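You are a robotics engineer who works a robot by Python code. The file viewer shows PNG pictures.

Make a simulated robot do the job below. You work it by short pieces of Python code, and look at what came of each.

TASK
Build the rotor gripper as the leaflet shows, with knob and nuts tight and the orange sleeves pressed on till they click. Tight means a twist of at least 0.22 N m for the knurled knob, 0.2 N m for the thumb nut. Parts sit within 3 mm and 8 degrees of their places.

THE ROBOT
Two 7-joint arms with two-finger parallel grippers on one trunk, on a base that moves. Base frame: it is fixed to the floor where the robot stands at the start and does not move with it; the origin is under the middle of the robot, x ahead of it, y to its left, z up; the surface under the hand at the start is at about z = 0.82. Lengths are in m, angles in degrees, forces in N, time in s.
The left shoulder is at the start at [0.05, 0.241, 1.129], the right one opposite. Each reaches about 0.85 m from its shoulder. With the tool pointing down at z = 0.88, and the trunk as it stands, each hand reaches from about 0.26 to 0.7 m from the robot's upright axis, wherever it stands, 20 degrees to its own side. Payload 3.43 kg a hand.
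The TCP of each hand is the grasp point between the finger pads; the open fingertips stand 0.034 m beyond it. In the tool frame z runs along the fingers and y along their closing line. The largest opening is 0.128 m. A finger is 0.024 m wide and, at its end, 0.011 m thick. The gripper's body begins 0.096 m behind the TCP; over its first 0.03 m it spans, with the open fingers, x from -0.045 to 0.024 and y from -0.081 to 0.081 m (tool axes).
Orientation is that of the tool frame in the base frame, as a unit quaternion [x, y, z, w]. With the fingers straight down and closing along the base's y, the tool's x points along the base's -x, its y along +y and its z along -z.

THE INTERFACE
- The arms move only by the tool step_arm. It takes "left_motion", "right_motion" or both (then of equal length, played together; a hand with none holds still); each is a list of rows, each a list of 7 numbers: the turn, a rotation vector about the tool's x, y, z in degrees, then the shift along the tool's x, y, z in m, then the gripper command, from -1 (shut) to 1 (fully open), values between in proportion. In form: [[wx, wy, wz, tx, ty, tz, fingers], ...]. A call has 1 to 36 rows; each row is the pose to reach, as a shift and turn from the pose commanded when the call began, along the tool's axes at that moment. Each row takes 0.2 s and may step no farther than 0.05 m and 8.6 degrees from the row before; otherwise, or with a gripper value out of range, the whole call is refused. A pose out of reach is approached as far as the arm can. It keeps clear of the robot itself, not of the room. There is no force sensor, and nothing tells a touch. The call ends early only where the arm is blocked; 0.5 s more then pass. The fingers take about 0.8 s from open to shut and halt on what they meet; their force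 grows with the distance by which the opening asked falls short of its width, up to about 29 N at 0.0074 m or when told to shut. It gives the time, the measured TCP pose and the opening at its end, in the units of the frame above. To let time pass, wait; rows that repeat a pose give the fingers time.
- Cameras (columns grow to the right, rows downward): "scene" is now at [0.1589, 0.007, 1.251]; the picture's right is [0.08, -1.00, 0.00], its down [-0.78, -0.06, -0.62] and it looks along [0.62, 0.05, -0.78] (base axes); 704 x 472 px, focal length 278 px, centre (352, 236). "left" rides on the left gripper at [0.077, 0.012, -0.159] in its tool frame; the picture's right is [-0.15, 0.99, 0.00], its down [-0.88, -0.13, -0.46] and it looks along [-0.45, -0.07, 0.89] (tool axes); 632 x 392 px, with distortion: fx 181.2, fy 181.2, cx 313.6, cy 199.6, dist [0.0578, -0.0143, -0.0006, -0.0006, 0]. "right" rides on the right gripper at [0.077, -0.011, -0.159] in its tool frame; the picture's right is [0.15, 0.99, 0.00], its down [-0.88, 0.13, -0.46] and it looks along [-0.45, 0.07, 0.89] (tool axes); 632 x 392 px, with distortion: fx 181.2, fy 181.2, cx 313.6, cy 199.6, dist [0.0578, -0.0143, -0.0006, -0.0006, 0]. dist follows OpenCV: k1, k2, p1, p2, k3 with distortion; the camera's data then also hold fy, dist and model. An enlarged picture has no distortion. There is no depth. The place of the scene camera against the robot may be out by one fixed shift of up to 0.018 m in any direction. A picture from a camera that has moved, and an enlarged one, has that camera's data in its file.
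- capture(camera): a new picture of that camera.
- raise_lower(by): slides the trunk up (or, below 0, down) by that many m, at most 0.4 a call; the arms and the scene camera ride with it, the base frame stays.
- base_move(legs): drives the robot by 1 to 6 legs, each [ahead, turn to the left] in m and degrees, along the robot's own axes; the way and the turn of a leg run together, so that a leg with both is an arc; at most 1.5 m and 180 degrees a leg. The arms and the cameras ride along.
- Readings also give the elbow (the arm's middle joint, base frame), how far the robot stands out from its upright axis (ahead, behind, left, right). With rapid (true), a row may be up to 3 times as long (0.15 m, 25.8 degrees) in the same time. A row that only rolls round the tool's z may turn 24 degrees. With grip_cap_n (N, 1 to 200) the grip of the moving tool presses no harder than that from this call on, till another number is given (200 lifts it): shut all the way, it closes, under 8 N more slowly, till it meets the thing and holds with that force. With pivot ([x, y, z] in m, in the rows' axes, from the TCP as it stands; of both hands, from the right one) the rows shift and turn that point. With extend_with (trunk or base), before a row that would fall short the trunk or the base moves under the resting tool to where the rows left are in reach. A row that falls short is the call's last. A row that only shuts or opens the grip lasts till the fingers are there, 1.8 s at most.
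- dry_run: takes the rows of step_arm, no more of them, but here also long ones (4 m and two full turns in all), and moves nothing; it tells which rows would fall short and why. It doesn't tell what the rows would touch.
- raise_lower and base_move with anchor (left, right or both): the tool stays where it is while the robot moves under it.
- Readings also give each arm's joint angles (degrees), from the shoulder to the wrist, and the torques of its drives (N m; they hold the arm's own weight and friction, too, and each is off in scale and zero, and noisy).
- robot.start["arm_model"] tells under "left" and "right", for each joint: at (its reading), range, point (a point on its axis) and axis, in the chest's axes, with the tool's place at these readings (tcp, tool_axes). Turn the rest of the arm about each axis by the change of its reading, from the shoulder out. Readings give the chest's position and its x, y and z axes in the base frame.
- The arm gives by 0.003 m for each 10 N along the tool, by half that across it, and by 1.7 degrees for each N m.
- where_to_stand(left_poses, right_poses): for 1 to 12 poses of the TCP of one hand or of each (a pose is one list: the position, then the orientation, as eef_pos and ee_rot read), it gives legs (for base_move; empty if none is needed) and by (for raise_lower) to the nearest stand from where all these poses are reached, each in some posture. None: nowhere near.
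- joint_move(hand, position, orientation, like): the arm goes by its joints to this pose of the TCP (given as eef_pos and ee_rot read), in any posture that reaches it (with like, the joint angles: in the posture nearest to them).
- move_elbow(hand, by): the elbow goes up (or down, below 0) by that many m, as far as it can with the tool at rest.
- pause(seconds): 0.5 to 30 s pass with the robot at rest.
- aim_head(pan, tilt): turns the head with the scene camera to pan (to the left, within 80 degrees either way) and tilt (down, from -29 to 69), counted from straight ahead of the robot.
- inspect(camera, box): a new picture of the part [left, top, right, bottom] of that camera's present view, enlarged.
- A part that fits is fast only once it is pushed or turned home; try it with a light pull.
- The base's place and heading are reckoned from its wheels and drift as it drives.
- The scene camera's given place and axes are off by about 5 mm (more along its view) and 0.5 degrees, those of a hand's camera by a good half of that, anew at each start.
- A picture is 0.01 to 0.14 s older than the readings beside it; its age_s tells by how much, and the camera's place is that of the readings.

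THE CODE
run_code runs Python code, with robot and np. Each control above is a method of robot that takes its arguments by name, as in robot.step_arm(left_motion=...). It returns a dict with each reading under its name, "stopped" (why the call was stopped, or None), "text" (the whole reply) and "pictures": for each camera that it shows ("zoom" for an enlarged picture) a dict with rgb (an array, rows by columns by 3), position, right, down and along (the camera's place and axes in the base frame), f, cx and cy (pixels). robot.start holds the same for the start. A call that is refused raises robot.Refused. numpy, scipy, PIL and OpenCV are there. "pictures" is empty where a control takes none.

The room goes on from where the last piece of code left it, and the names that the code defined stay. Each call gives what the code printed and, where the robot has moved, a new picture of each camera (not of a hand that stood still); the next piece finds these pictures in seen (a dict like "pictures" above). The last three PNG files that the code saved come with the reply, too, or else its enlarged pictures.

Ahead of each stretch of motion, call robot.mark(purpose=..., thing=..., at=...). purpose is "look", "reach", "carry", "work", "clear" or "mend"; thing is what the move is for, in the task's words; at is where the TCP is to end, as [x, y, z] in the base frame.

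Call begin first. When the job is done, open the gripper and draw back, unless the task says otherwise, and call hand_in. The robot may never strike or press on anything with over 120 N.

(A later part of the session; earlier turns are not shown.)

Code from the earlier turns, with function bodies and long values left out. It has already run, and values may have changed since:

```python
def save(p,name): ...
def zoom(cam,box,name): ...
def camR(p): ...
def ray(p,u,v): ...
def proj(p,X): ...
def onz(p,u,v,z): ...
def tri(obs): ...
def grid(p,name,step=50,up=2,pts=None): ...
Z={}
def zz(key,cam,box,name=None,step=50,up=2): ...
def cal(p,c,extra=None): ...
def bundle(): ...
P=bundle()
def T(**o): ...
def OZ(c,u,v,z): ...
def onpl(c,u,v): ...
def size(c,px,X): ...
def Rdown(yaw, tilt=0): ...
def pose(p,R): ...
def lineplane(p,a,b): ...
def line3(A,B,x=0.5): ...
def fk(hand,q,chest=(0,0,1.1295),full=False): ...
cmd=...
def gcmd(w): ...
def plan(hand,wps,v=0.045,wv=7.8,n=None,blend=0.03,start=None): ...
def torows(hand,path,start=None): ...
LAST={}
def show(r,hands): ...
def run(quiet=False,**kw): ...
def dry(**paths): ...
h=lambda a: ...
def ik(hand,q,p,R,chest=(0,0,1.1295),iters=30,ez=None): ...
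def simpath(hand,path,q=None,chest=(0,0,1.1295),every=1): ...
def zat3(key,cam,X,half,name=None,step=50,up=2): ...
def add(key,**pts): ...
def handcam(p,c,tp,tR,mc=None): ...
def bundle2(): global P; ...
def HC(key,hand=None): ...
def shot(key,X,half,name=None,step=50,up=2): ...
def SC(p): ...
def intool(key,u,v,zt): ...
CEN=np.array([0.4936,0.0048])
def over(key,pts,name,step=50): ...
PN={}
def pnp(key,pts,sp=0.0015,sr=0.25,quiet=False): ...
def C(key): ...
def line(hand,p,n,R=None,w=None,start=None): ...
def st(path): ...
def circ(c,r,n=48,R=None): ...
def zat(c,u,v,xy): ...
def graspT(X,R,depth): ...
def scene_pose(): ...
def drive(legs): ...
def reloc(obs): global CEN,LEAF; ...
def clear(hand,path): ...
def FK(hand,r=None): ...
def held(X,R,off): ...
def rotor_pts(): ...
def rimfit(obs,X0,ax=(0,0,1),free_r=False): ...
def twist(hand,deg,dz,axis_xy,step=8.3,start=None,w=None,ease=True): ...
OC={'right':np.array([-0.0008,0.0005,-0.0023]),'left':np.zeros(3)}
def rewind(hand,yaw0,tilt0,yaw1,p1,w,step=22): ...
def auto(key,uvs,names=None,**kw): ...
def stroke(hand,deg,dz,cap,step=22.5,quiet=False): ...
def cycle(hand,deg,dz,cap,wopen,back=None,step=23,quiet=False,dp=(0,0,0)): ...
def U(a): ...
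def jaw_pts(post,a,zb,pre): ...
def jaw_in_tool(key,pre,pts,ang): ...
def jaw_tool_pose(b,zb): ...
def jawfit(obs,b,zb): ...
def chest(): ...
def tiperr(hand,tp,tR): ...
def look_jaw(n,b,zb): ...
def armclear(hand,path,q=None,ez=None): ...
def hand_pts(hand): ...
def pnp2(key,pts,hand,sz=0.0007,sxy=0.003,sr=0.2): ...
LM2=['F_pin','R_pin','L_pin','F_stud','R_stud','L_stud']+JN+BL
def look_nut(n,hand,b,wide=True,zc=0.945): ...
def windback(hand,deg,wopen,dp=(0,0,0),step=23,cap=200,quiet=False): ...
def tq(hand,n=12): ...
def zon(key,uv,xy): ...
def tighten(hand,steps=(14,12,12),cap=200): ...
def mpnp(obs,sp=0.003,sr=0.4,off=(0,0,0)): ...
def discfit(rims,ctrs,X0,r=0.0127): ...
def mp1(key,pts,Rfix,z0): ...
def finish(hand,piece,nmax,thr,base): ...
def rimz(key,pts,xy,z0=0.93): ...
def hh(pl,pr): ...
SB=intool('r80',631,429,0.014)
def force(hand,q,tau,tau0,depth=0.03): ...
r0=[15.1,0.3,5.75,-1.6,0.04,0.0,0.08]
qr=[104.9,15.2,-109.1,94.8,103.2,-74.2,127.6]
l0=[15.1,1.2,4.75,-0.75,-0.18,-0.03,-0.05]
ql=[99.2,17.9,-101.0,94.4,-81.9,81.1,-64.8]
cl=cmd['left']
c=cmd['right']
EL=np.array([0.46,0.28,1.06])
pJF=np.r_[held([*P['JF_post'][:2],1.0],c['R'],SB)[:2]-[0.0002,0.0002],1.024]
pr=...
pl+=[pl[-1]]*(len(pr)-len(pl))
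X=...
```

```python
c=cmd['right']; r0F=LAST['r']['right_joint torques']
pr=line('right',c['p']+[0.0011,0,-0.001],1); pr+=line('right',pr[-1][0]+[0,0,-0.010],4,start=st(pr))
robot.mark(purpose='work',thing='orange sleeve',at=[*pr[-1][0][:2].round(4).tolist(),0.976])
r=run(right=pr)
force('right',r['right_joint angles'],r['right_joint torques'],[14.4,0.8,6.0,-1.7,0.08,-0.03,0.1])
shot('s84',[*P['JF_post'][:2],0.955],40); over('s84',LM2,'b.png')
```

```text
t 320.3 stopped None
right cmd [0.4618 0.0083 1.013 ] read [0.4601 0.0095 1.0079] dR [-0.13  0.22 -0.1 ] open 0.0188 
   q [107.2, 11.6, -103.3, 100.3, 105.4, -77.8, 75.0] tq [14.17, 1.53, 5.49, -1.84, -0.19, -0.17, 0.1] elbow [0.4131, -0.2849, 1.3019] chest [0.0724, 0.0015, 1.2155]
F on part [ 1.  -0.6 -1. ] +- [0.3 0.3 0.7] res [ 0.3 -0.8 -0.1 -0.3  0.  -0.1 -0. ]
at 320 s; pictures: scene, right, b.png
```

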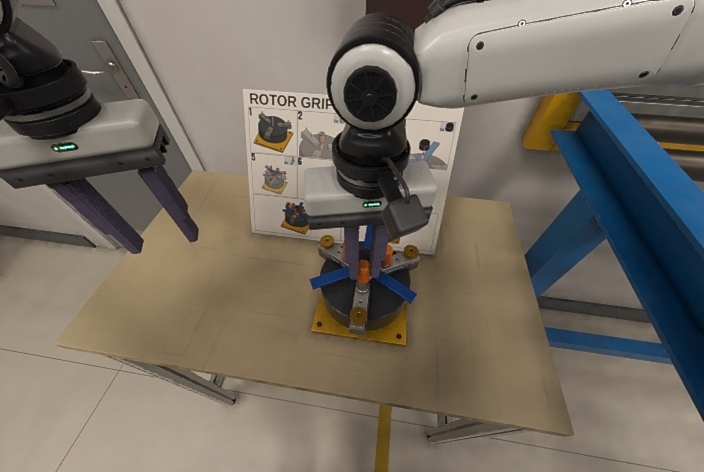

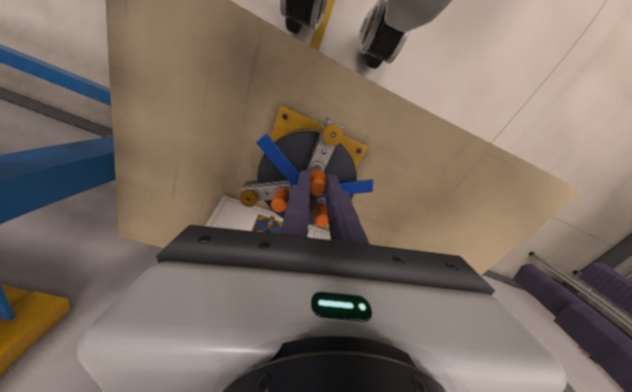

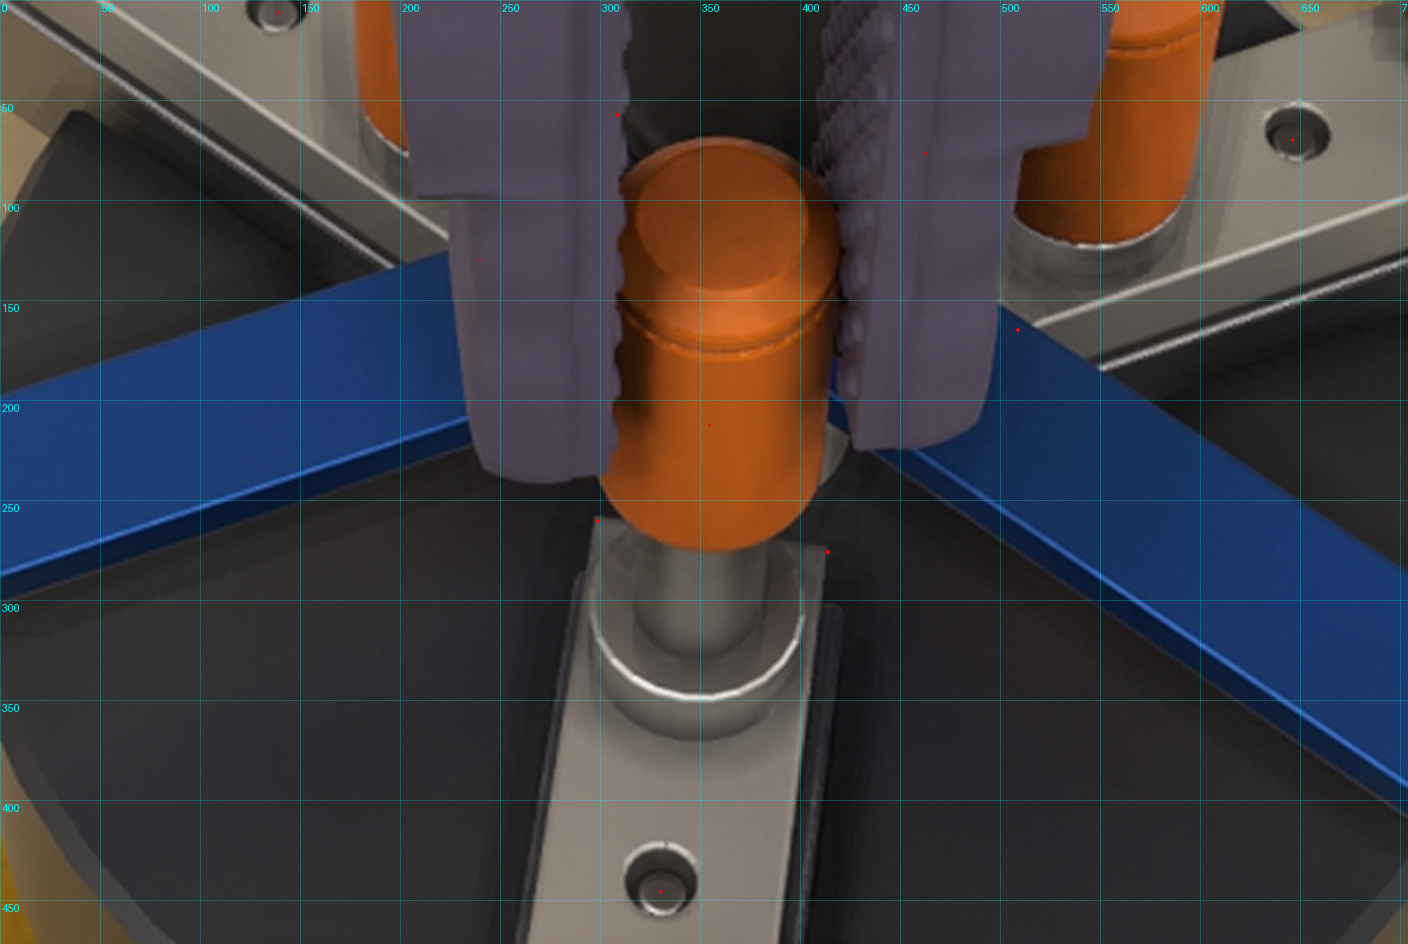

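```python
rimz('s84',[(599,470),(620,517),(660,544),(710,552),(765,539),(805,505),(822,460)],P['JF_post'][:2],0.958)
c=cmd['right']; xy=c['p'][:2]+[-0.0002,0.0001]
pr=plan('right',[([*xy,0.989],None,None)],n=6); pr+=line('right',[*xy,0.9765],5,start=st(pr))
r=run(right=pr)
t0F=[14.3,0.7,5.85,-1.35,0.06,0.0,0.1]
Fp=force('right',r['right_joint angles'],r['right_joint torques'],t0F)
shot('s85',[*P['JF_post'][:2],0.945],30); over('s85',LM2,'b.png')
```

```text
z,r [0.9582 0.0099] [-0.2   0.16  0.13 -0.07 -0.1  -0.05  0.13]
t 322.6 stopped None
right cmd [0.4616 0.0084 0.9765] read [0.4604 0.0092 0.9811] dR [0.   0.   0.02] open 0.0192 
   q [104.4, 11.0, -105.2, 100.4, 102.2, -75.6, 75.9] tq [8.15, -1.33, 0.98, -0.76, -0.54, 0.75, 0.2] elbow [0.4207, -0.2815, 1.285] chest [0.0719, 0.0006, 1.2155]
F on part [  2.3   2.8 -19.5] +- [0.3 0.3 0.7] res [ 0.4  1.3 -0.5 -0.7  0.5  0.3 -2. ]
at 323 s; pictures: scene, right, b.png
```

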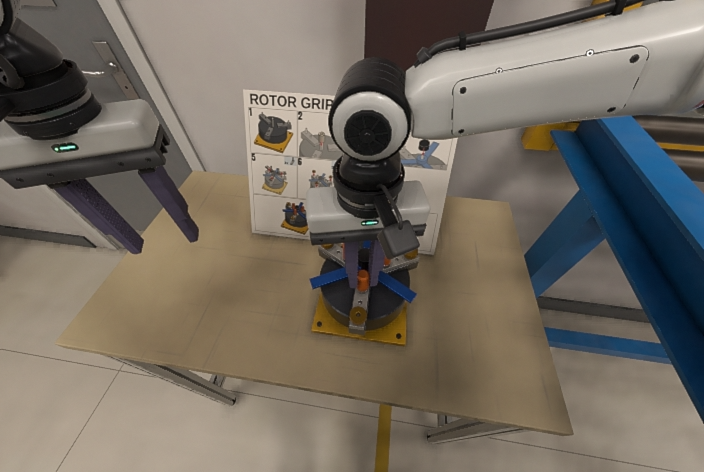

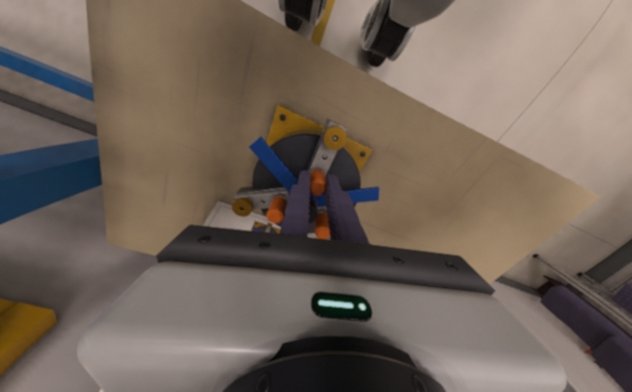

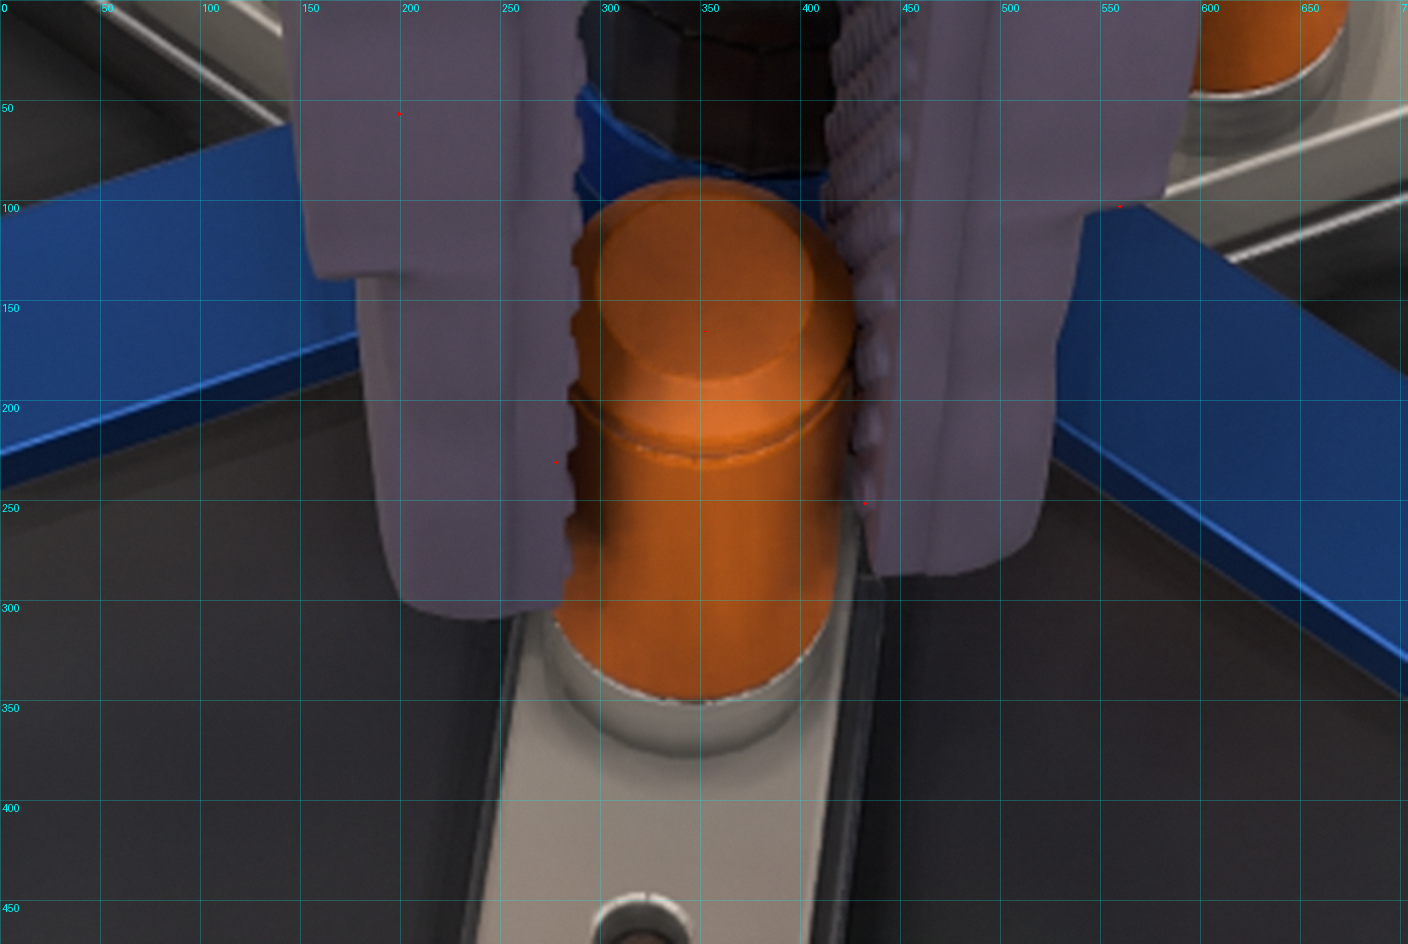

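```python
c=cmd['right']
r=run(right=plan('right',[([*c['p'][:2],0.9867],None,None)],n=5))
force('right',r['right_joint angles'],r['right_joint torques'],t0F)
shot('s86',[*P['JF_post'][:2],0.945],30); over('s86',LM2,'b.png')
```

```text
t 323.8 stopped None
right cmd [0.4616 0.0084 0.9867] read [0.4605 0.0092 0.9811] dR [-0.01  0.11 -0.1 ] open 0.0189 
   q [104.4, 11.1, -105.0, 100.5, 102.2, -75.8, 75.9] tq [17.16, 2.15, 7.43, -1.92, -0.52, -0.06, 0.16] elbow [0.4207, -0.2815, 1.285] chest [0.0723, 0.0019, 1.2146]
F on part [ 2.2 -0.5  6. ] +- [0.3 0.3 0.7] res [-0.6 -0.9  0.2 -1.7  0.3 -0.3 -1.2]
at 324 s; pictures: scene, b.png
```

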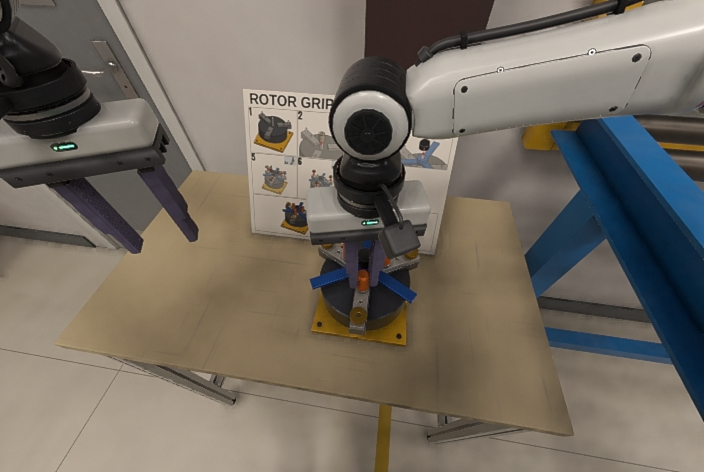

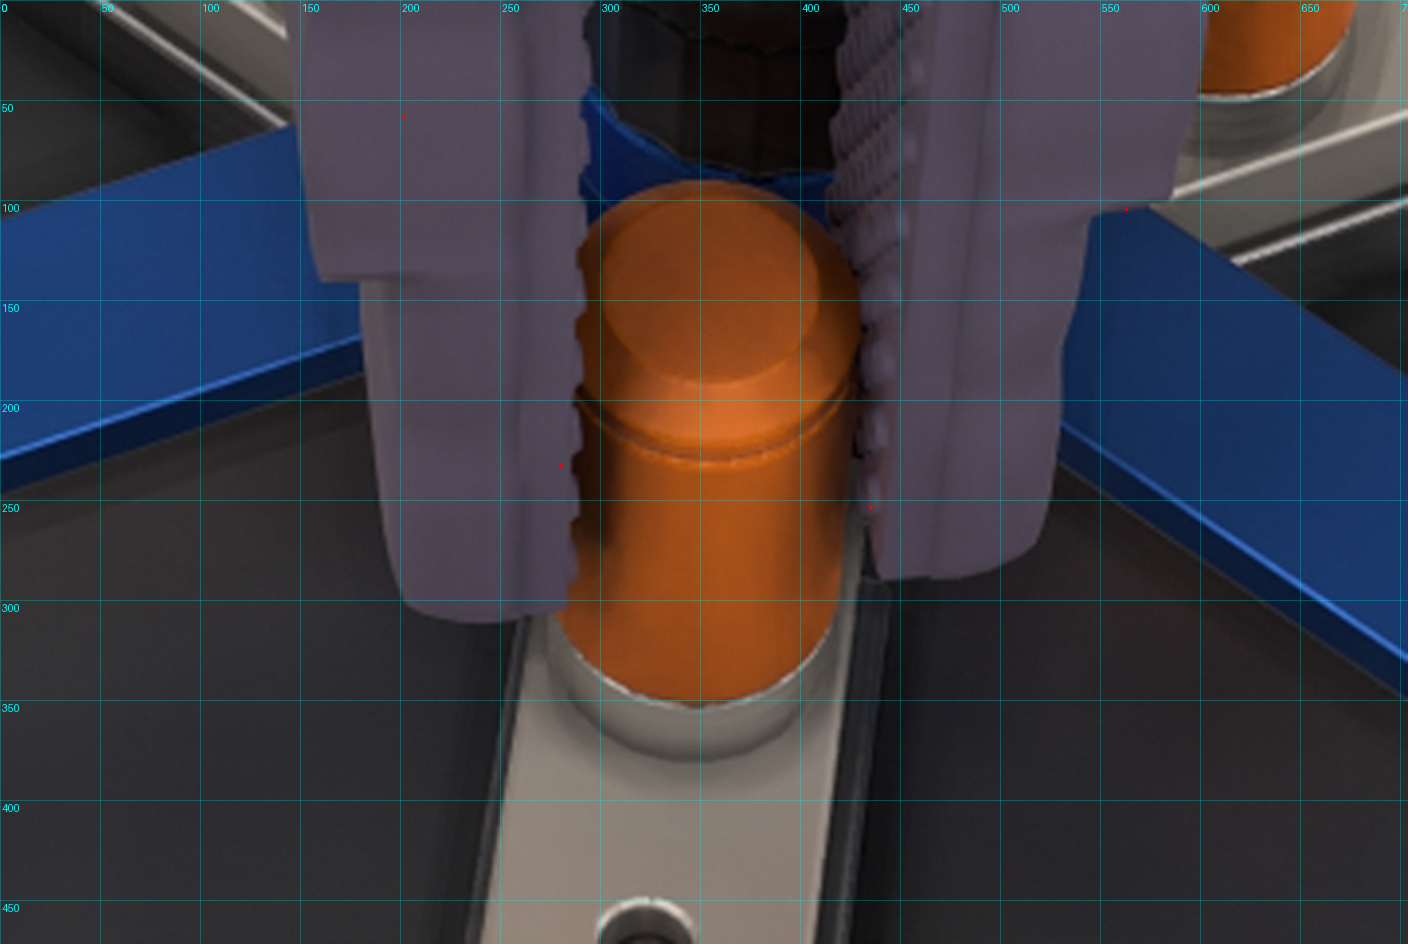

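```python
c=cmd['right']; RJ=Rdown(-50)
gJ=np.array([0.5107,-0.0268,0.991])
pr=[(c['p'],c['R'],0.032)]
pr+=plan('right',[([*c['p'][:2],1.021],None,None),([*gJ[:2],1.021],RJ,None),(gJ,None,None)],v=0.022,blend=0.006,start=st(pr))
for b in pr: print(b[0].round(3),round(np.degrees(np.arctan2(*(-b[1].apply([1,0,0]))[1::-1]))))
print(armclear('right',pr),clear('right',pr))
robot.mark(purpose='reach',thing='orange sleeve (to check it with a light pull)',at=gJ.round(4).tolist())
r=run(right=pr); t0R=r['right_joint torques']
shot('r87',[*P['JR_post'][:2],0.96],53); over('r87',LM2,'a.png')
```

```text
[0.462 0.008 0.987] 10
[0.462 0.008 0.995] 10
[0.462 0.008 1.012] 10
[0.465 0.006 1.021] 6
[0.471 0.002 1.021] -1
[ 0.477 -0.003  1.021] -9
[ 0.483 -0.007  1.021] -16
[ 0.489 -0.011  1.021] -24
[ 0.495 -0.016  1.021] -31
[ 0.501 -0.02   1.021] -38
[ 0.507 -0.024  1.021] -46
[ 0.511 -0.027  1.012] -50
[ 0.511 -0.027  0.998] -50
[ 0.511 -0.027  0.991] -50
(np.float64(0.128), array([ 108.,   15., -110.,   95.,  107.,  -74.,  124.]), array([ 0.414, -0.301,  1.304])) (np.float64(0.121), np.float64(0.281))
t 327.5 stopped None
right cmd [ 0.5107 -0.0268  0.991 ] read [ 0.5097 -0.0269  0.9868] dR [ 0.01 -0.26  0.05] open 0.0319 
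   q [108.1, 14.5, -110.9, 94.8, 106.6, -73.1, 124.6] tq [14.98, 0.34, 5.79, -1.83, -0.03, 0.06, 0.07] elbow [0.4116, -0.2996, 1.304] chest [0.0713, 0.0007, 1.2172]
at 328 s; pictures: scene, right, a.png
```

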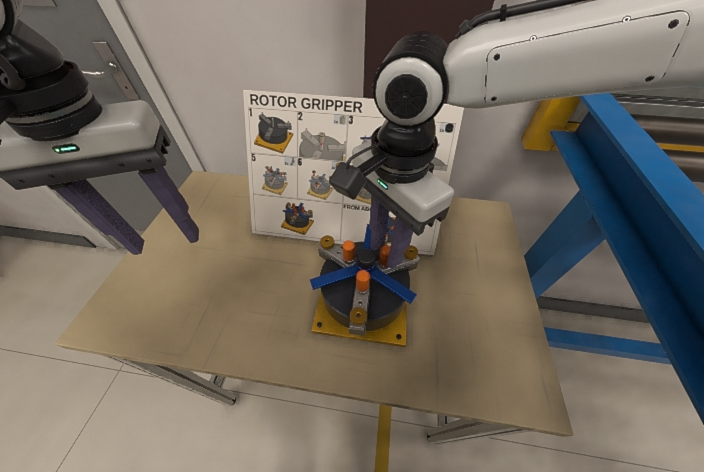

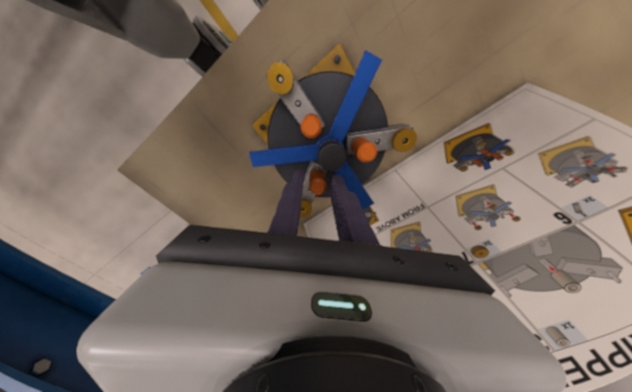

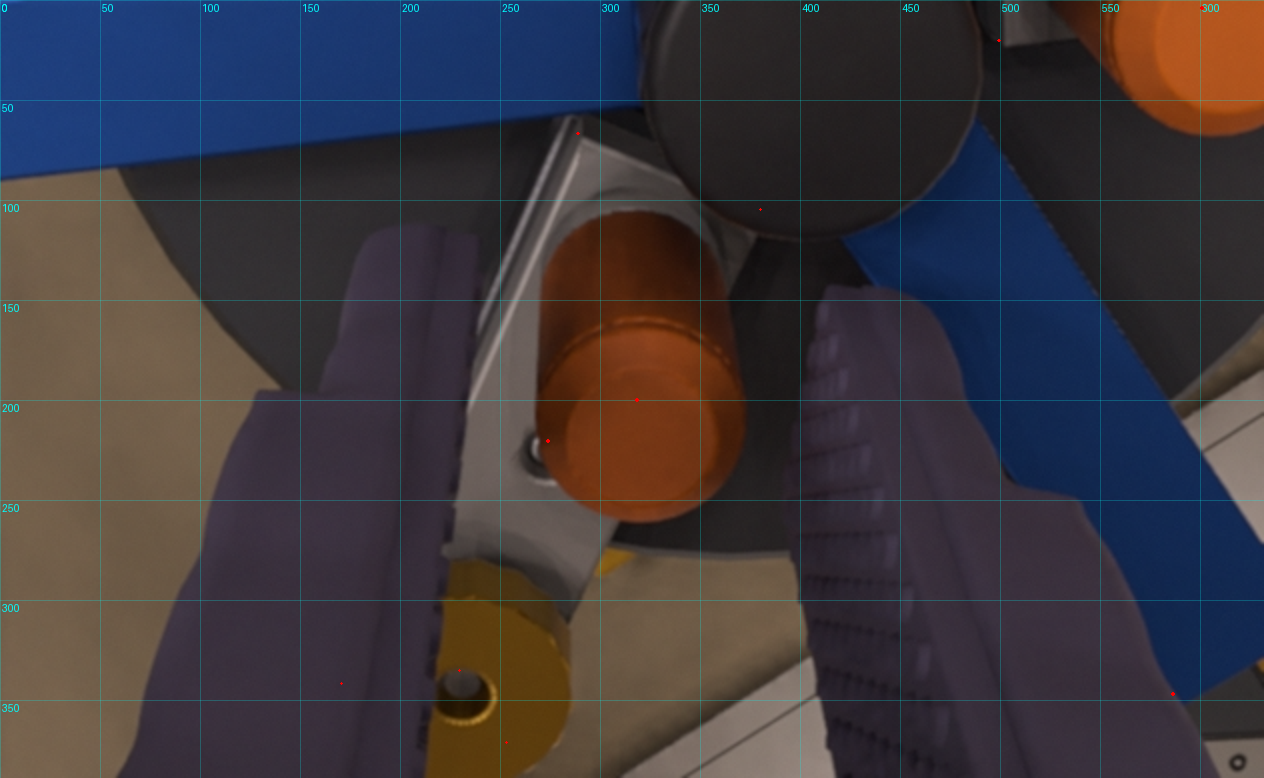

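```python
print(intool('r87',641,437,0.018))
c=cmd['right']
robot.mark(purpose='work',thing='orange sleeve (light pull)',at=(c['p']+[0,0,0.002]).round(4).tolist())
pr=[(c['p'],c['R'],0.0)]; pr+=line('right',c['p']+[0,0,0.002],2,start=st(pr))
r=run(right=pr,grip_cap_n=200)
force('right',r['right_joint angles'],r['right_joint torques'],[15.0,0.3,5.8,-1.8,0.02,0.03,0.08])
shot('s88',[*P['JR_post'][:2],0.94],30); over('s88',LM2,'b.png')
```

```text
[0.0003 0.     0.018 ]
t 328.9 stopped None
right cmd [ 0.5107 -0.0268  0.993 ] read [ 0.5113 -0.0269  0.9885] dR [ 0.01 -0.26  0.05] open 0.019 
   q [108.1, 14.5, -110.8, 94.8, 106.7, -73.2, 124.6] tq [17.37, 1.38, 7.33, -2.25, 0.2, -0.29, 0.1] elbow [0.4116, -0.2996, 1.304] chest [0.0716, 0.0008, 1.2171]
F on part [-0.9 -1.1  6.7] +- [0.3 0.3 0.7] res [-0.  -1.   0.2  0.5 -0.4 -0.2 -0.4]
at 329 s; pictures: scene, right, b.png
```

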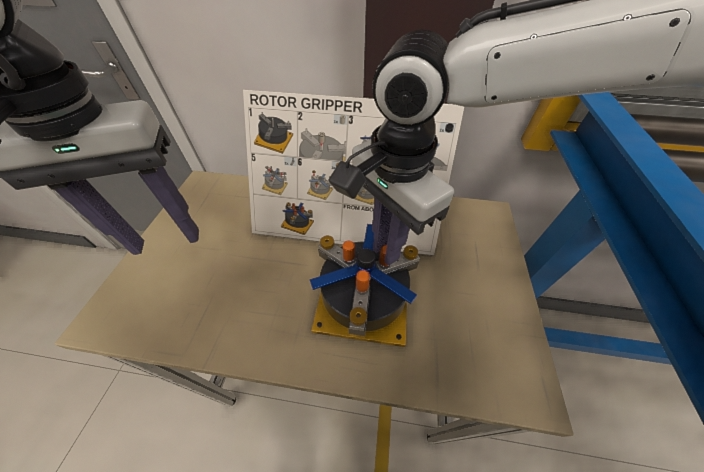

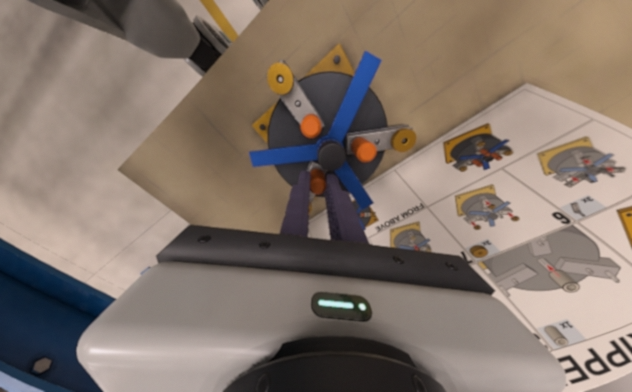

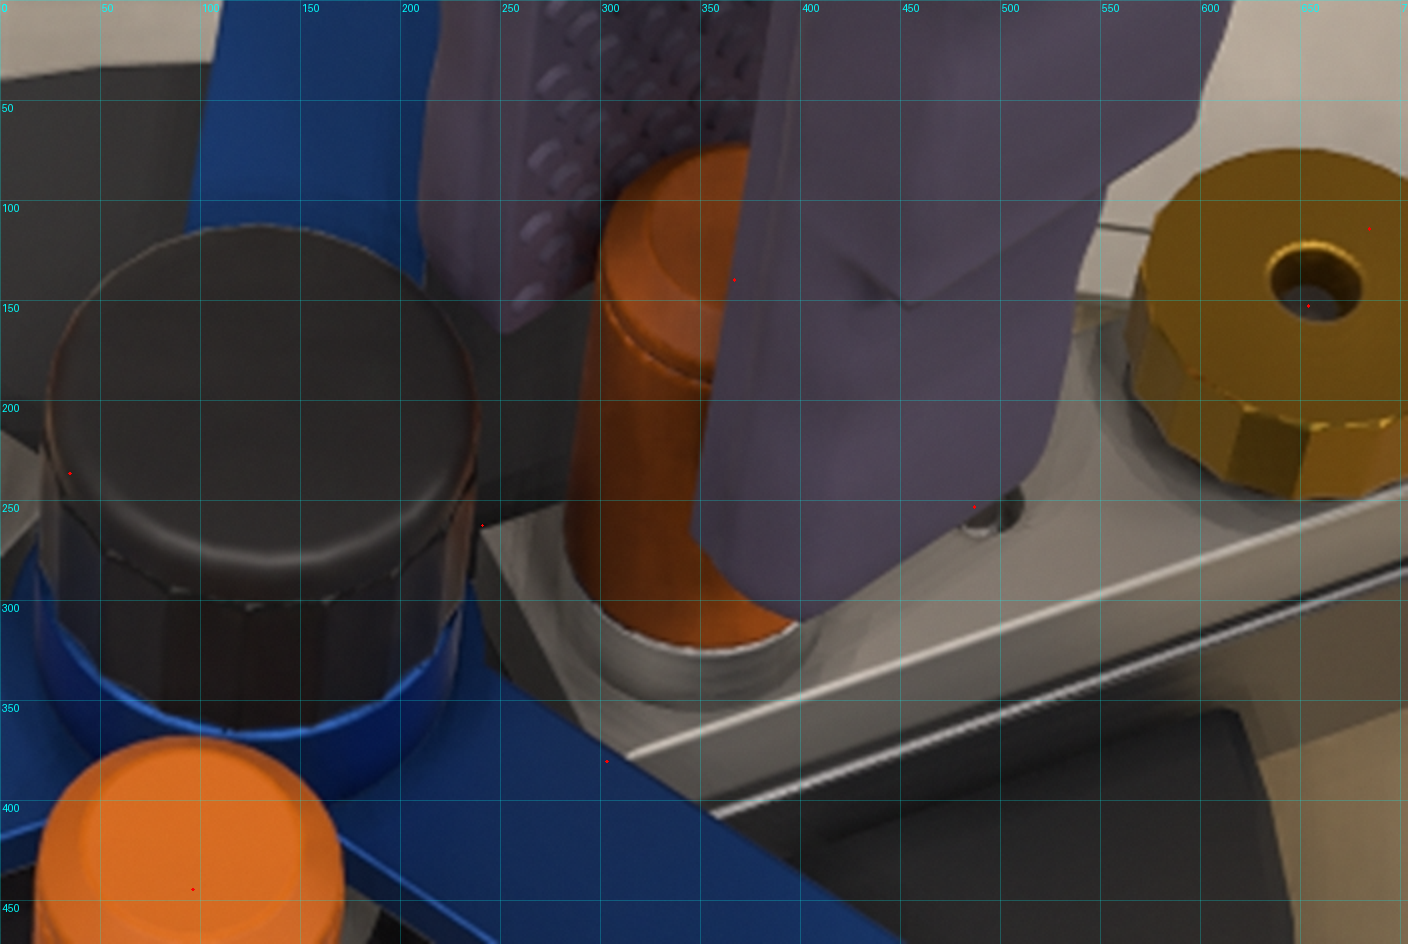

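```python
c=cmd['right']; ER=np.array([0.47,-0.19,1.075])
pr=[(c['p']+[0,0,-0.002],c['R'],0.0)]; pr+=[(pr[0][0],c['R'],0.032)]
pr+=plan('right',[([*c['p'][:2],1.035],None,None),(ER,Rdown(-35),0.06)],v=0.035,blend=0.012,start=st(pr))
print(armclear('right',pr),clear('right',pr))
robot.mark(purpose='clear',thing='rotor gripper',at=ER.tolist())
r=run(right=pr)
shot('s89',[*CEN[:2],0.92],85); grid(Z['s89'],'a.png',1000,2)
shot('r89',[*CEN[:2],0.93],90); grid(Z['r89'],'b.png',1000,2)
shot('l89',[*CEN[:2],0.93],100); grid(Z['l89'],'c.png',1000,2)
```

```text
(np.float64(0.128), array([ 120.,   46., -108.,  115.,  110.,  -86.,   99.]), array([ 0.323, -0.452,  1.325])) (np.float64(0.121), np.float64(0.144))
t 332.0 stopped None
right cmd [ 0.47  -0.19   1.075] read [ 0.4695 -0.1911  1.0723] dR [ 0.22 -0.07  0.06] open 0.0626 
   q [120.6, 46.2, -109.0, 114.6, 110.4, -85.3, 99.1] tq [12.11, -2.06, 5.73, -2.2, 0.03, 0.0, 0.03] elbow [0.3215, -0.4511, 1.3282] chest [0.0724, 0.0014, 1.2165]
at 332 s; pictures: scene, right, a.png, b.png, c.png
```

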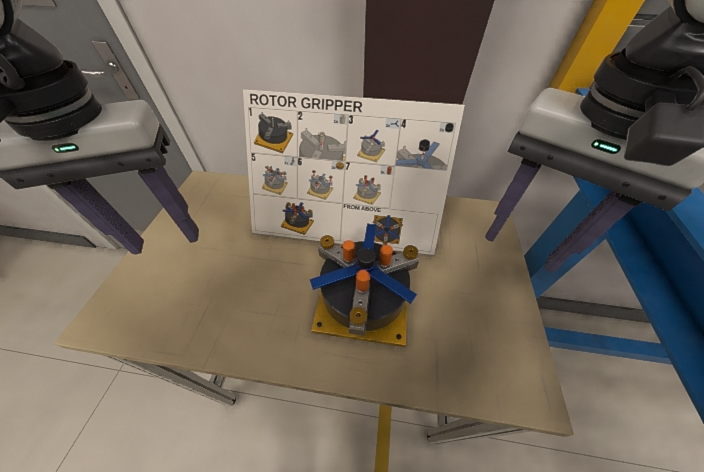

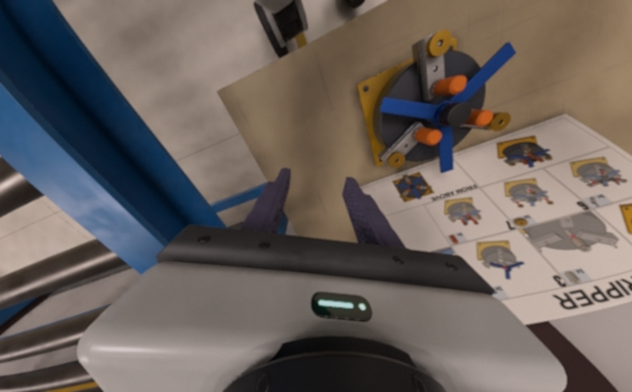

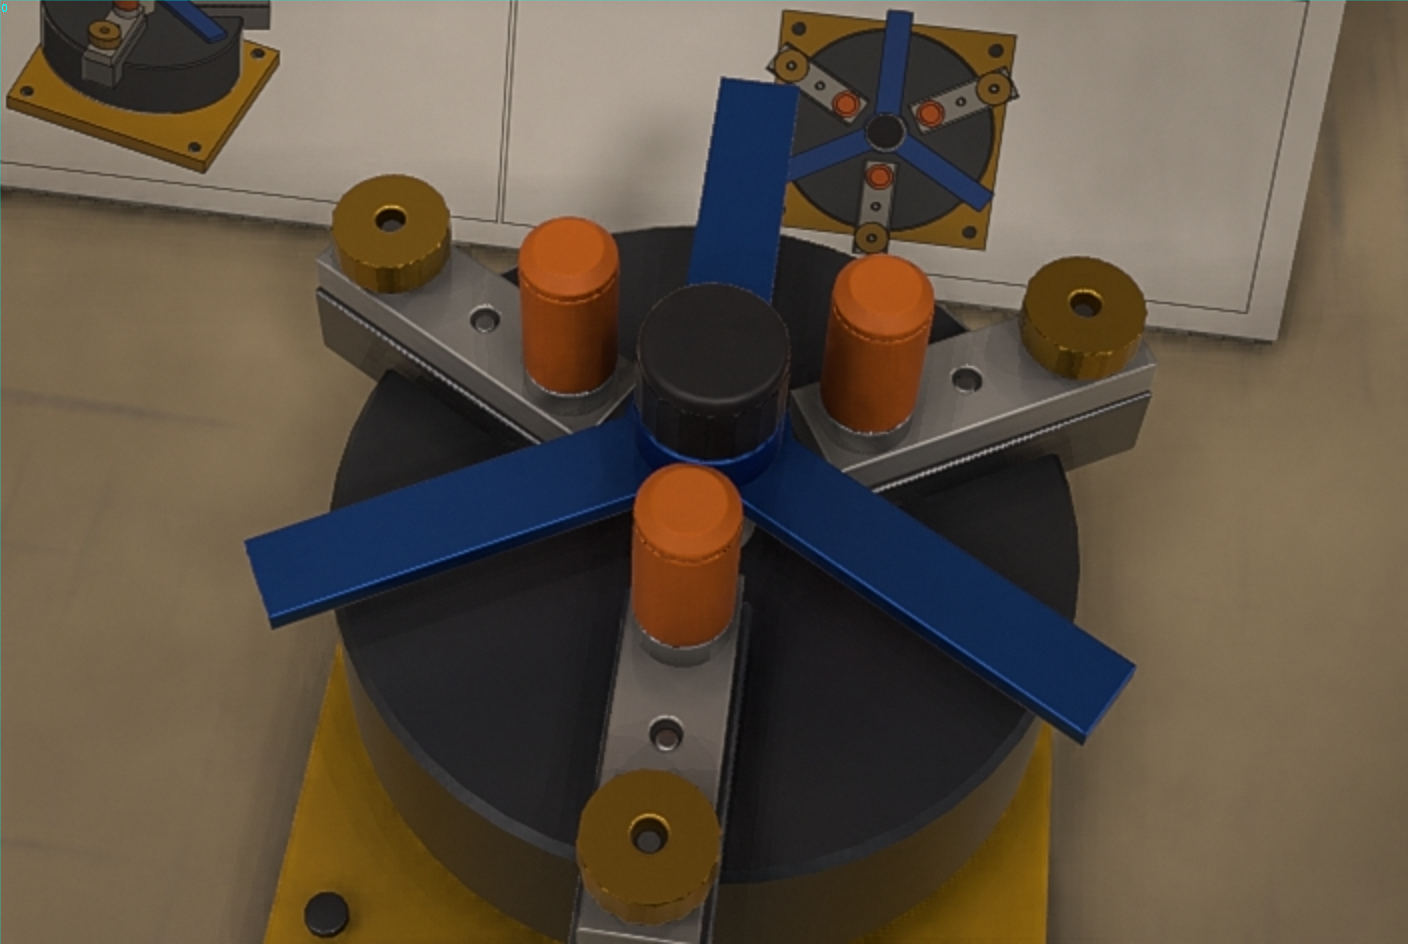

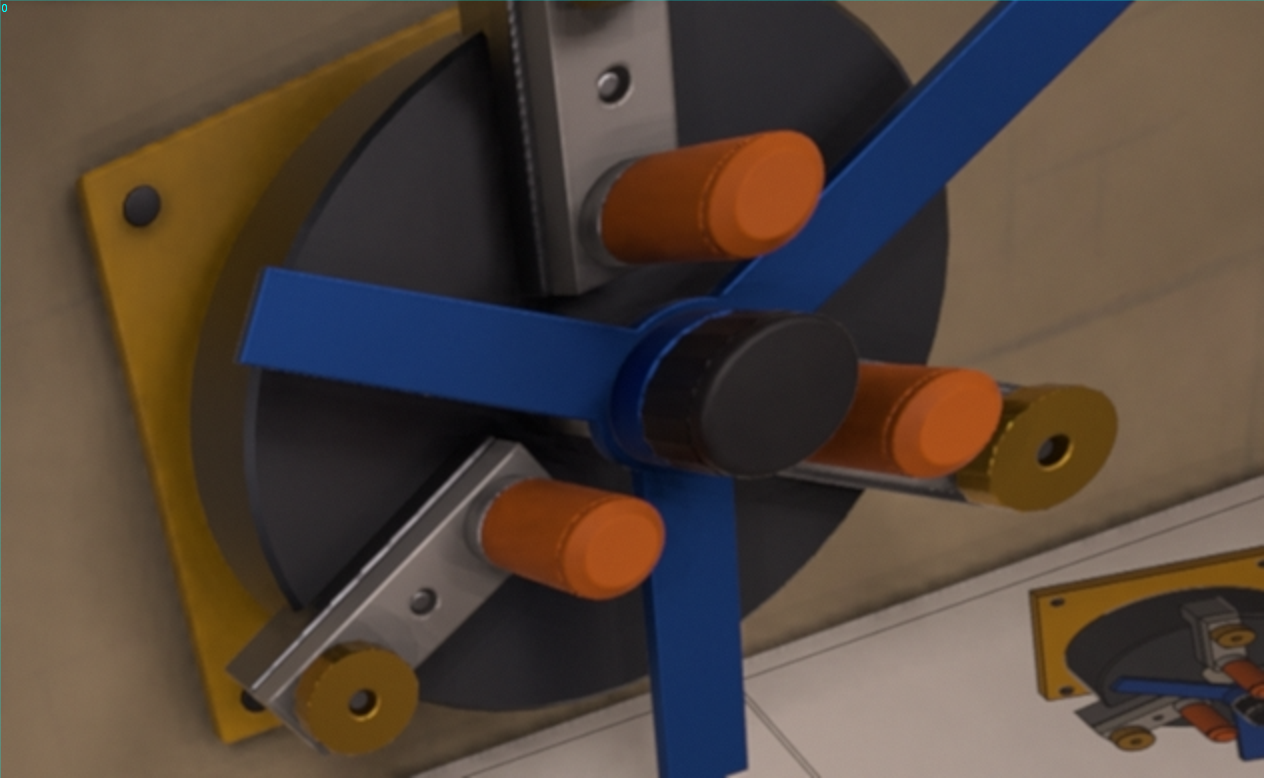

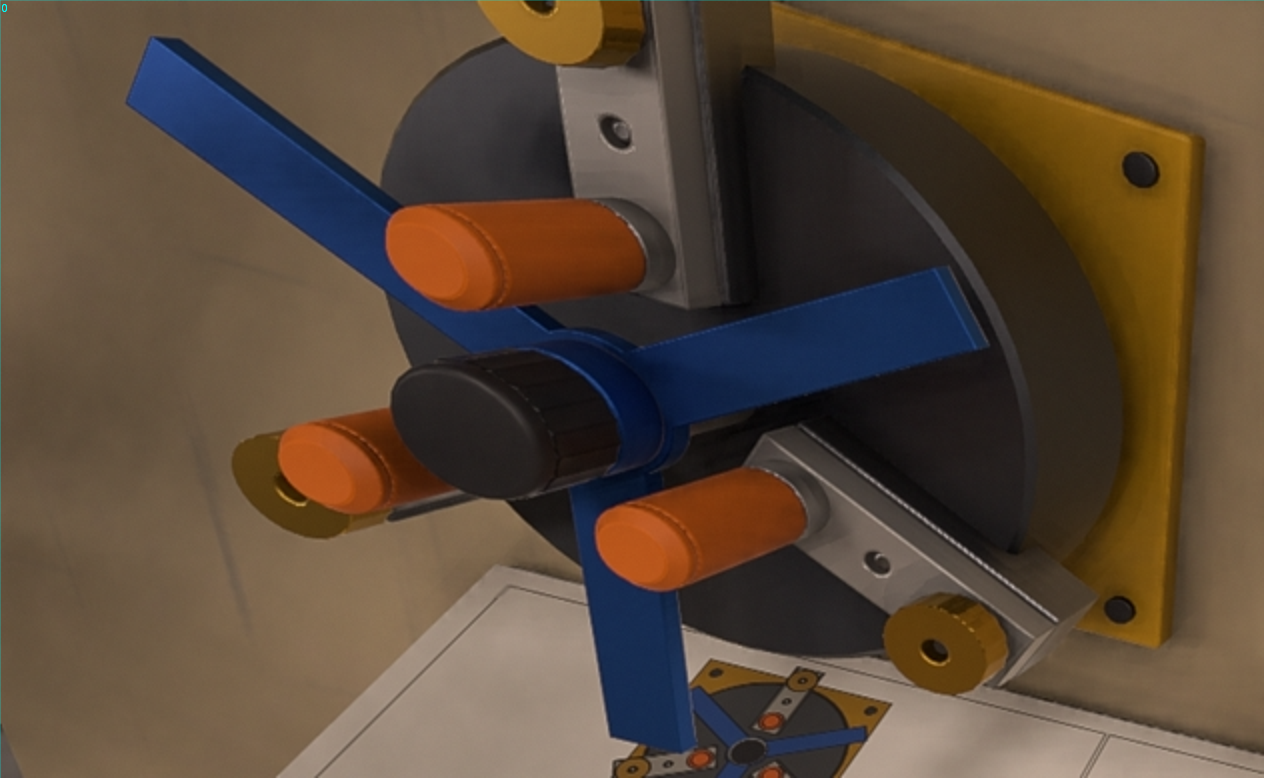

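Request:
hand_in()

```text
Handed in.
```

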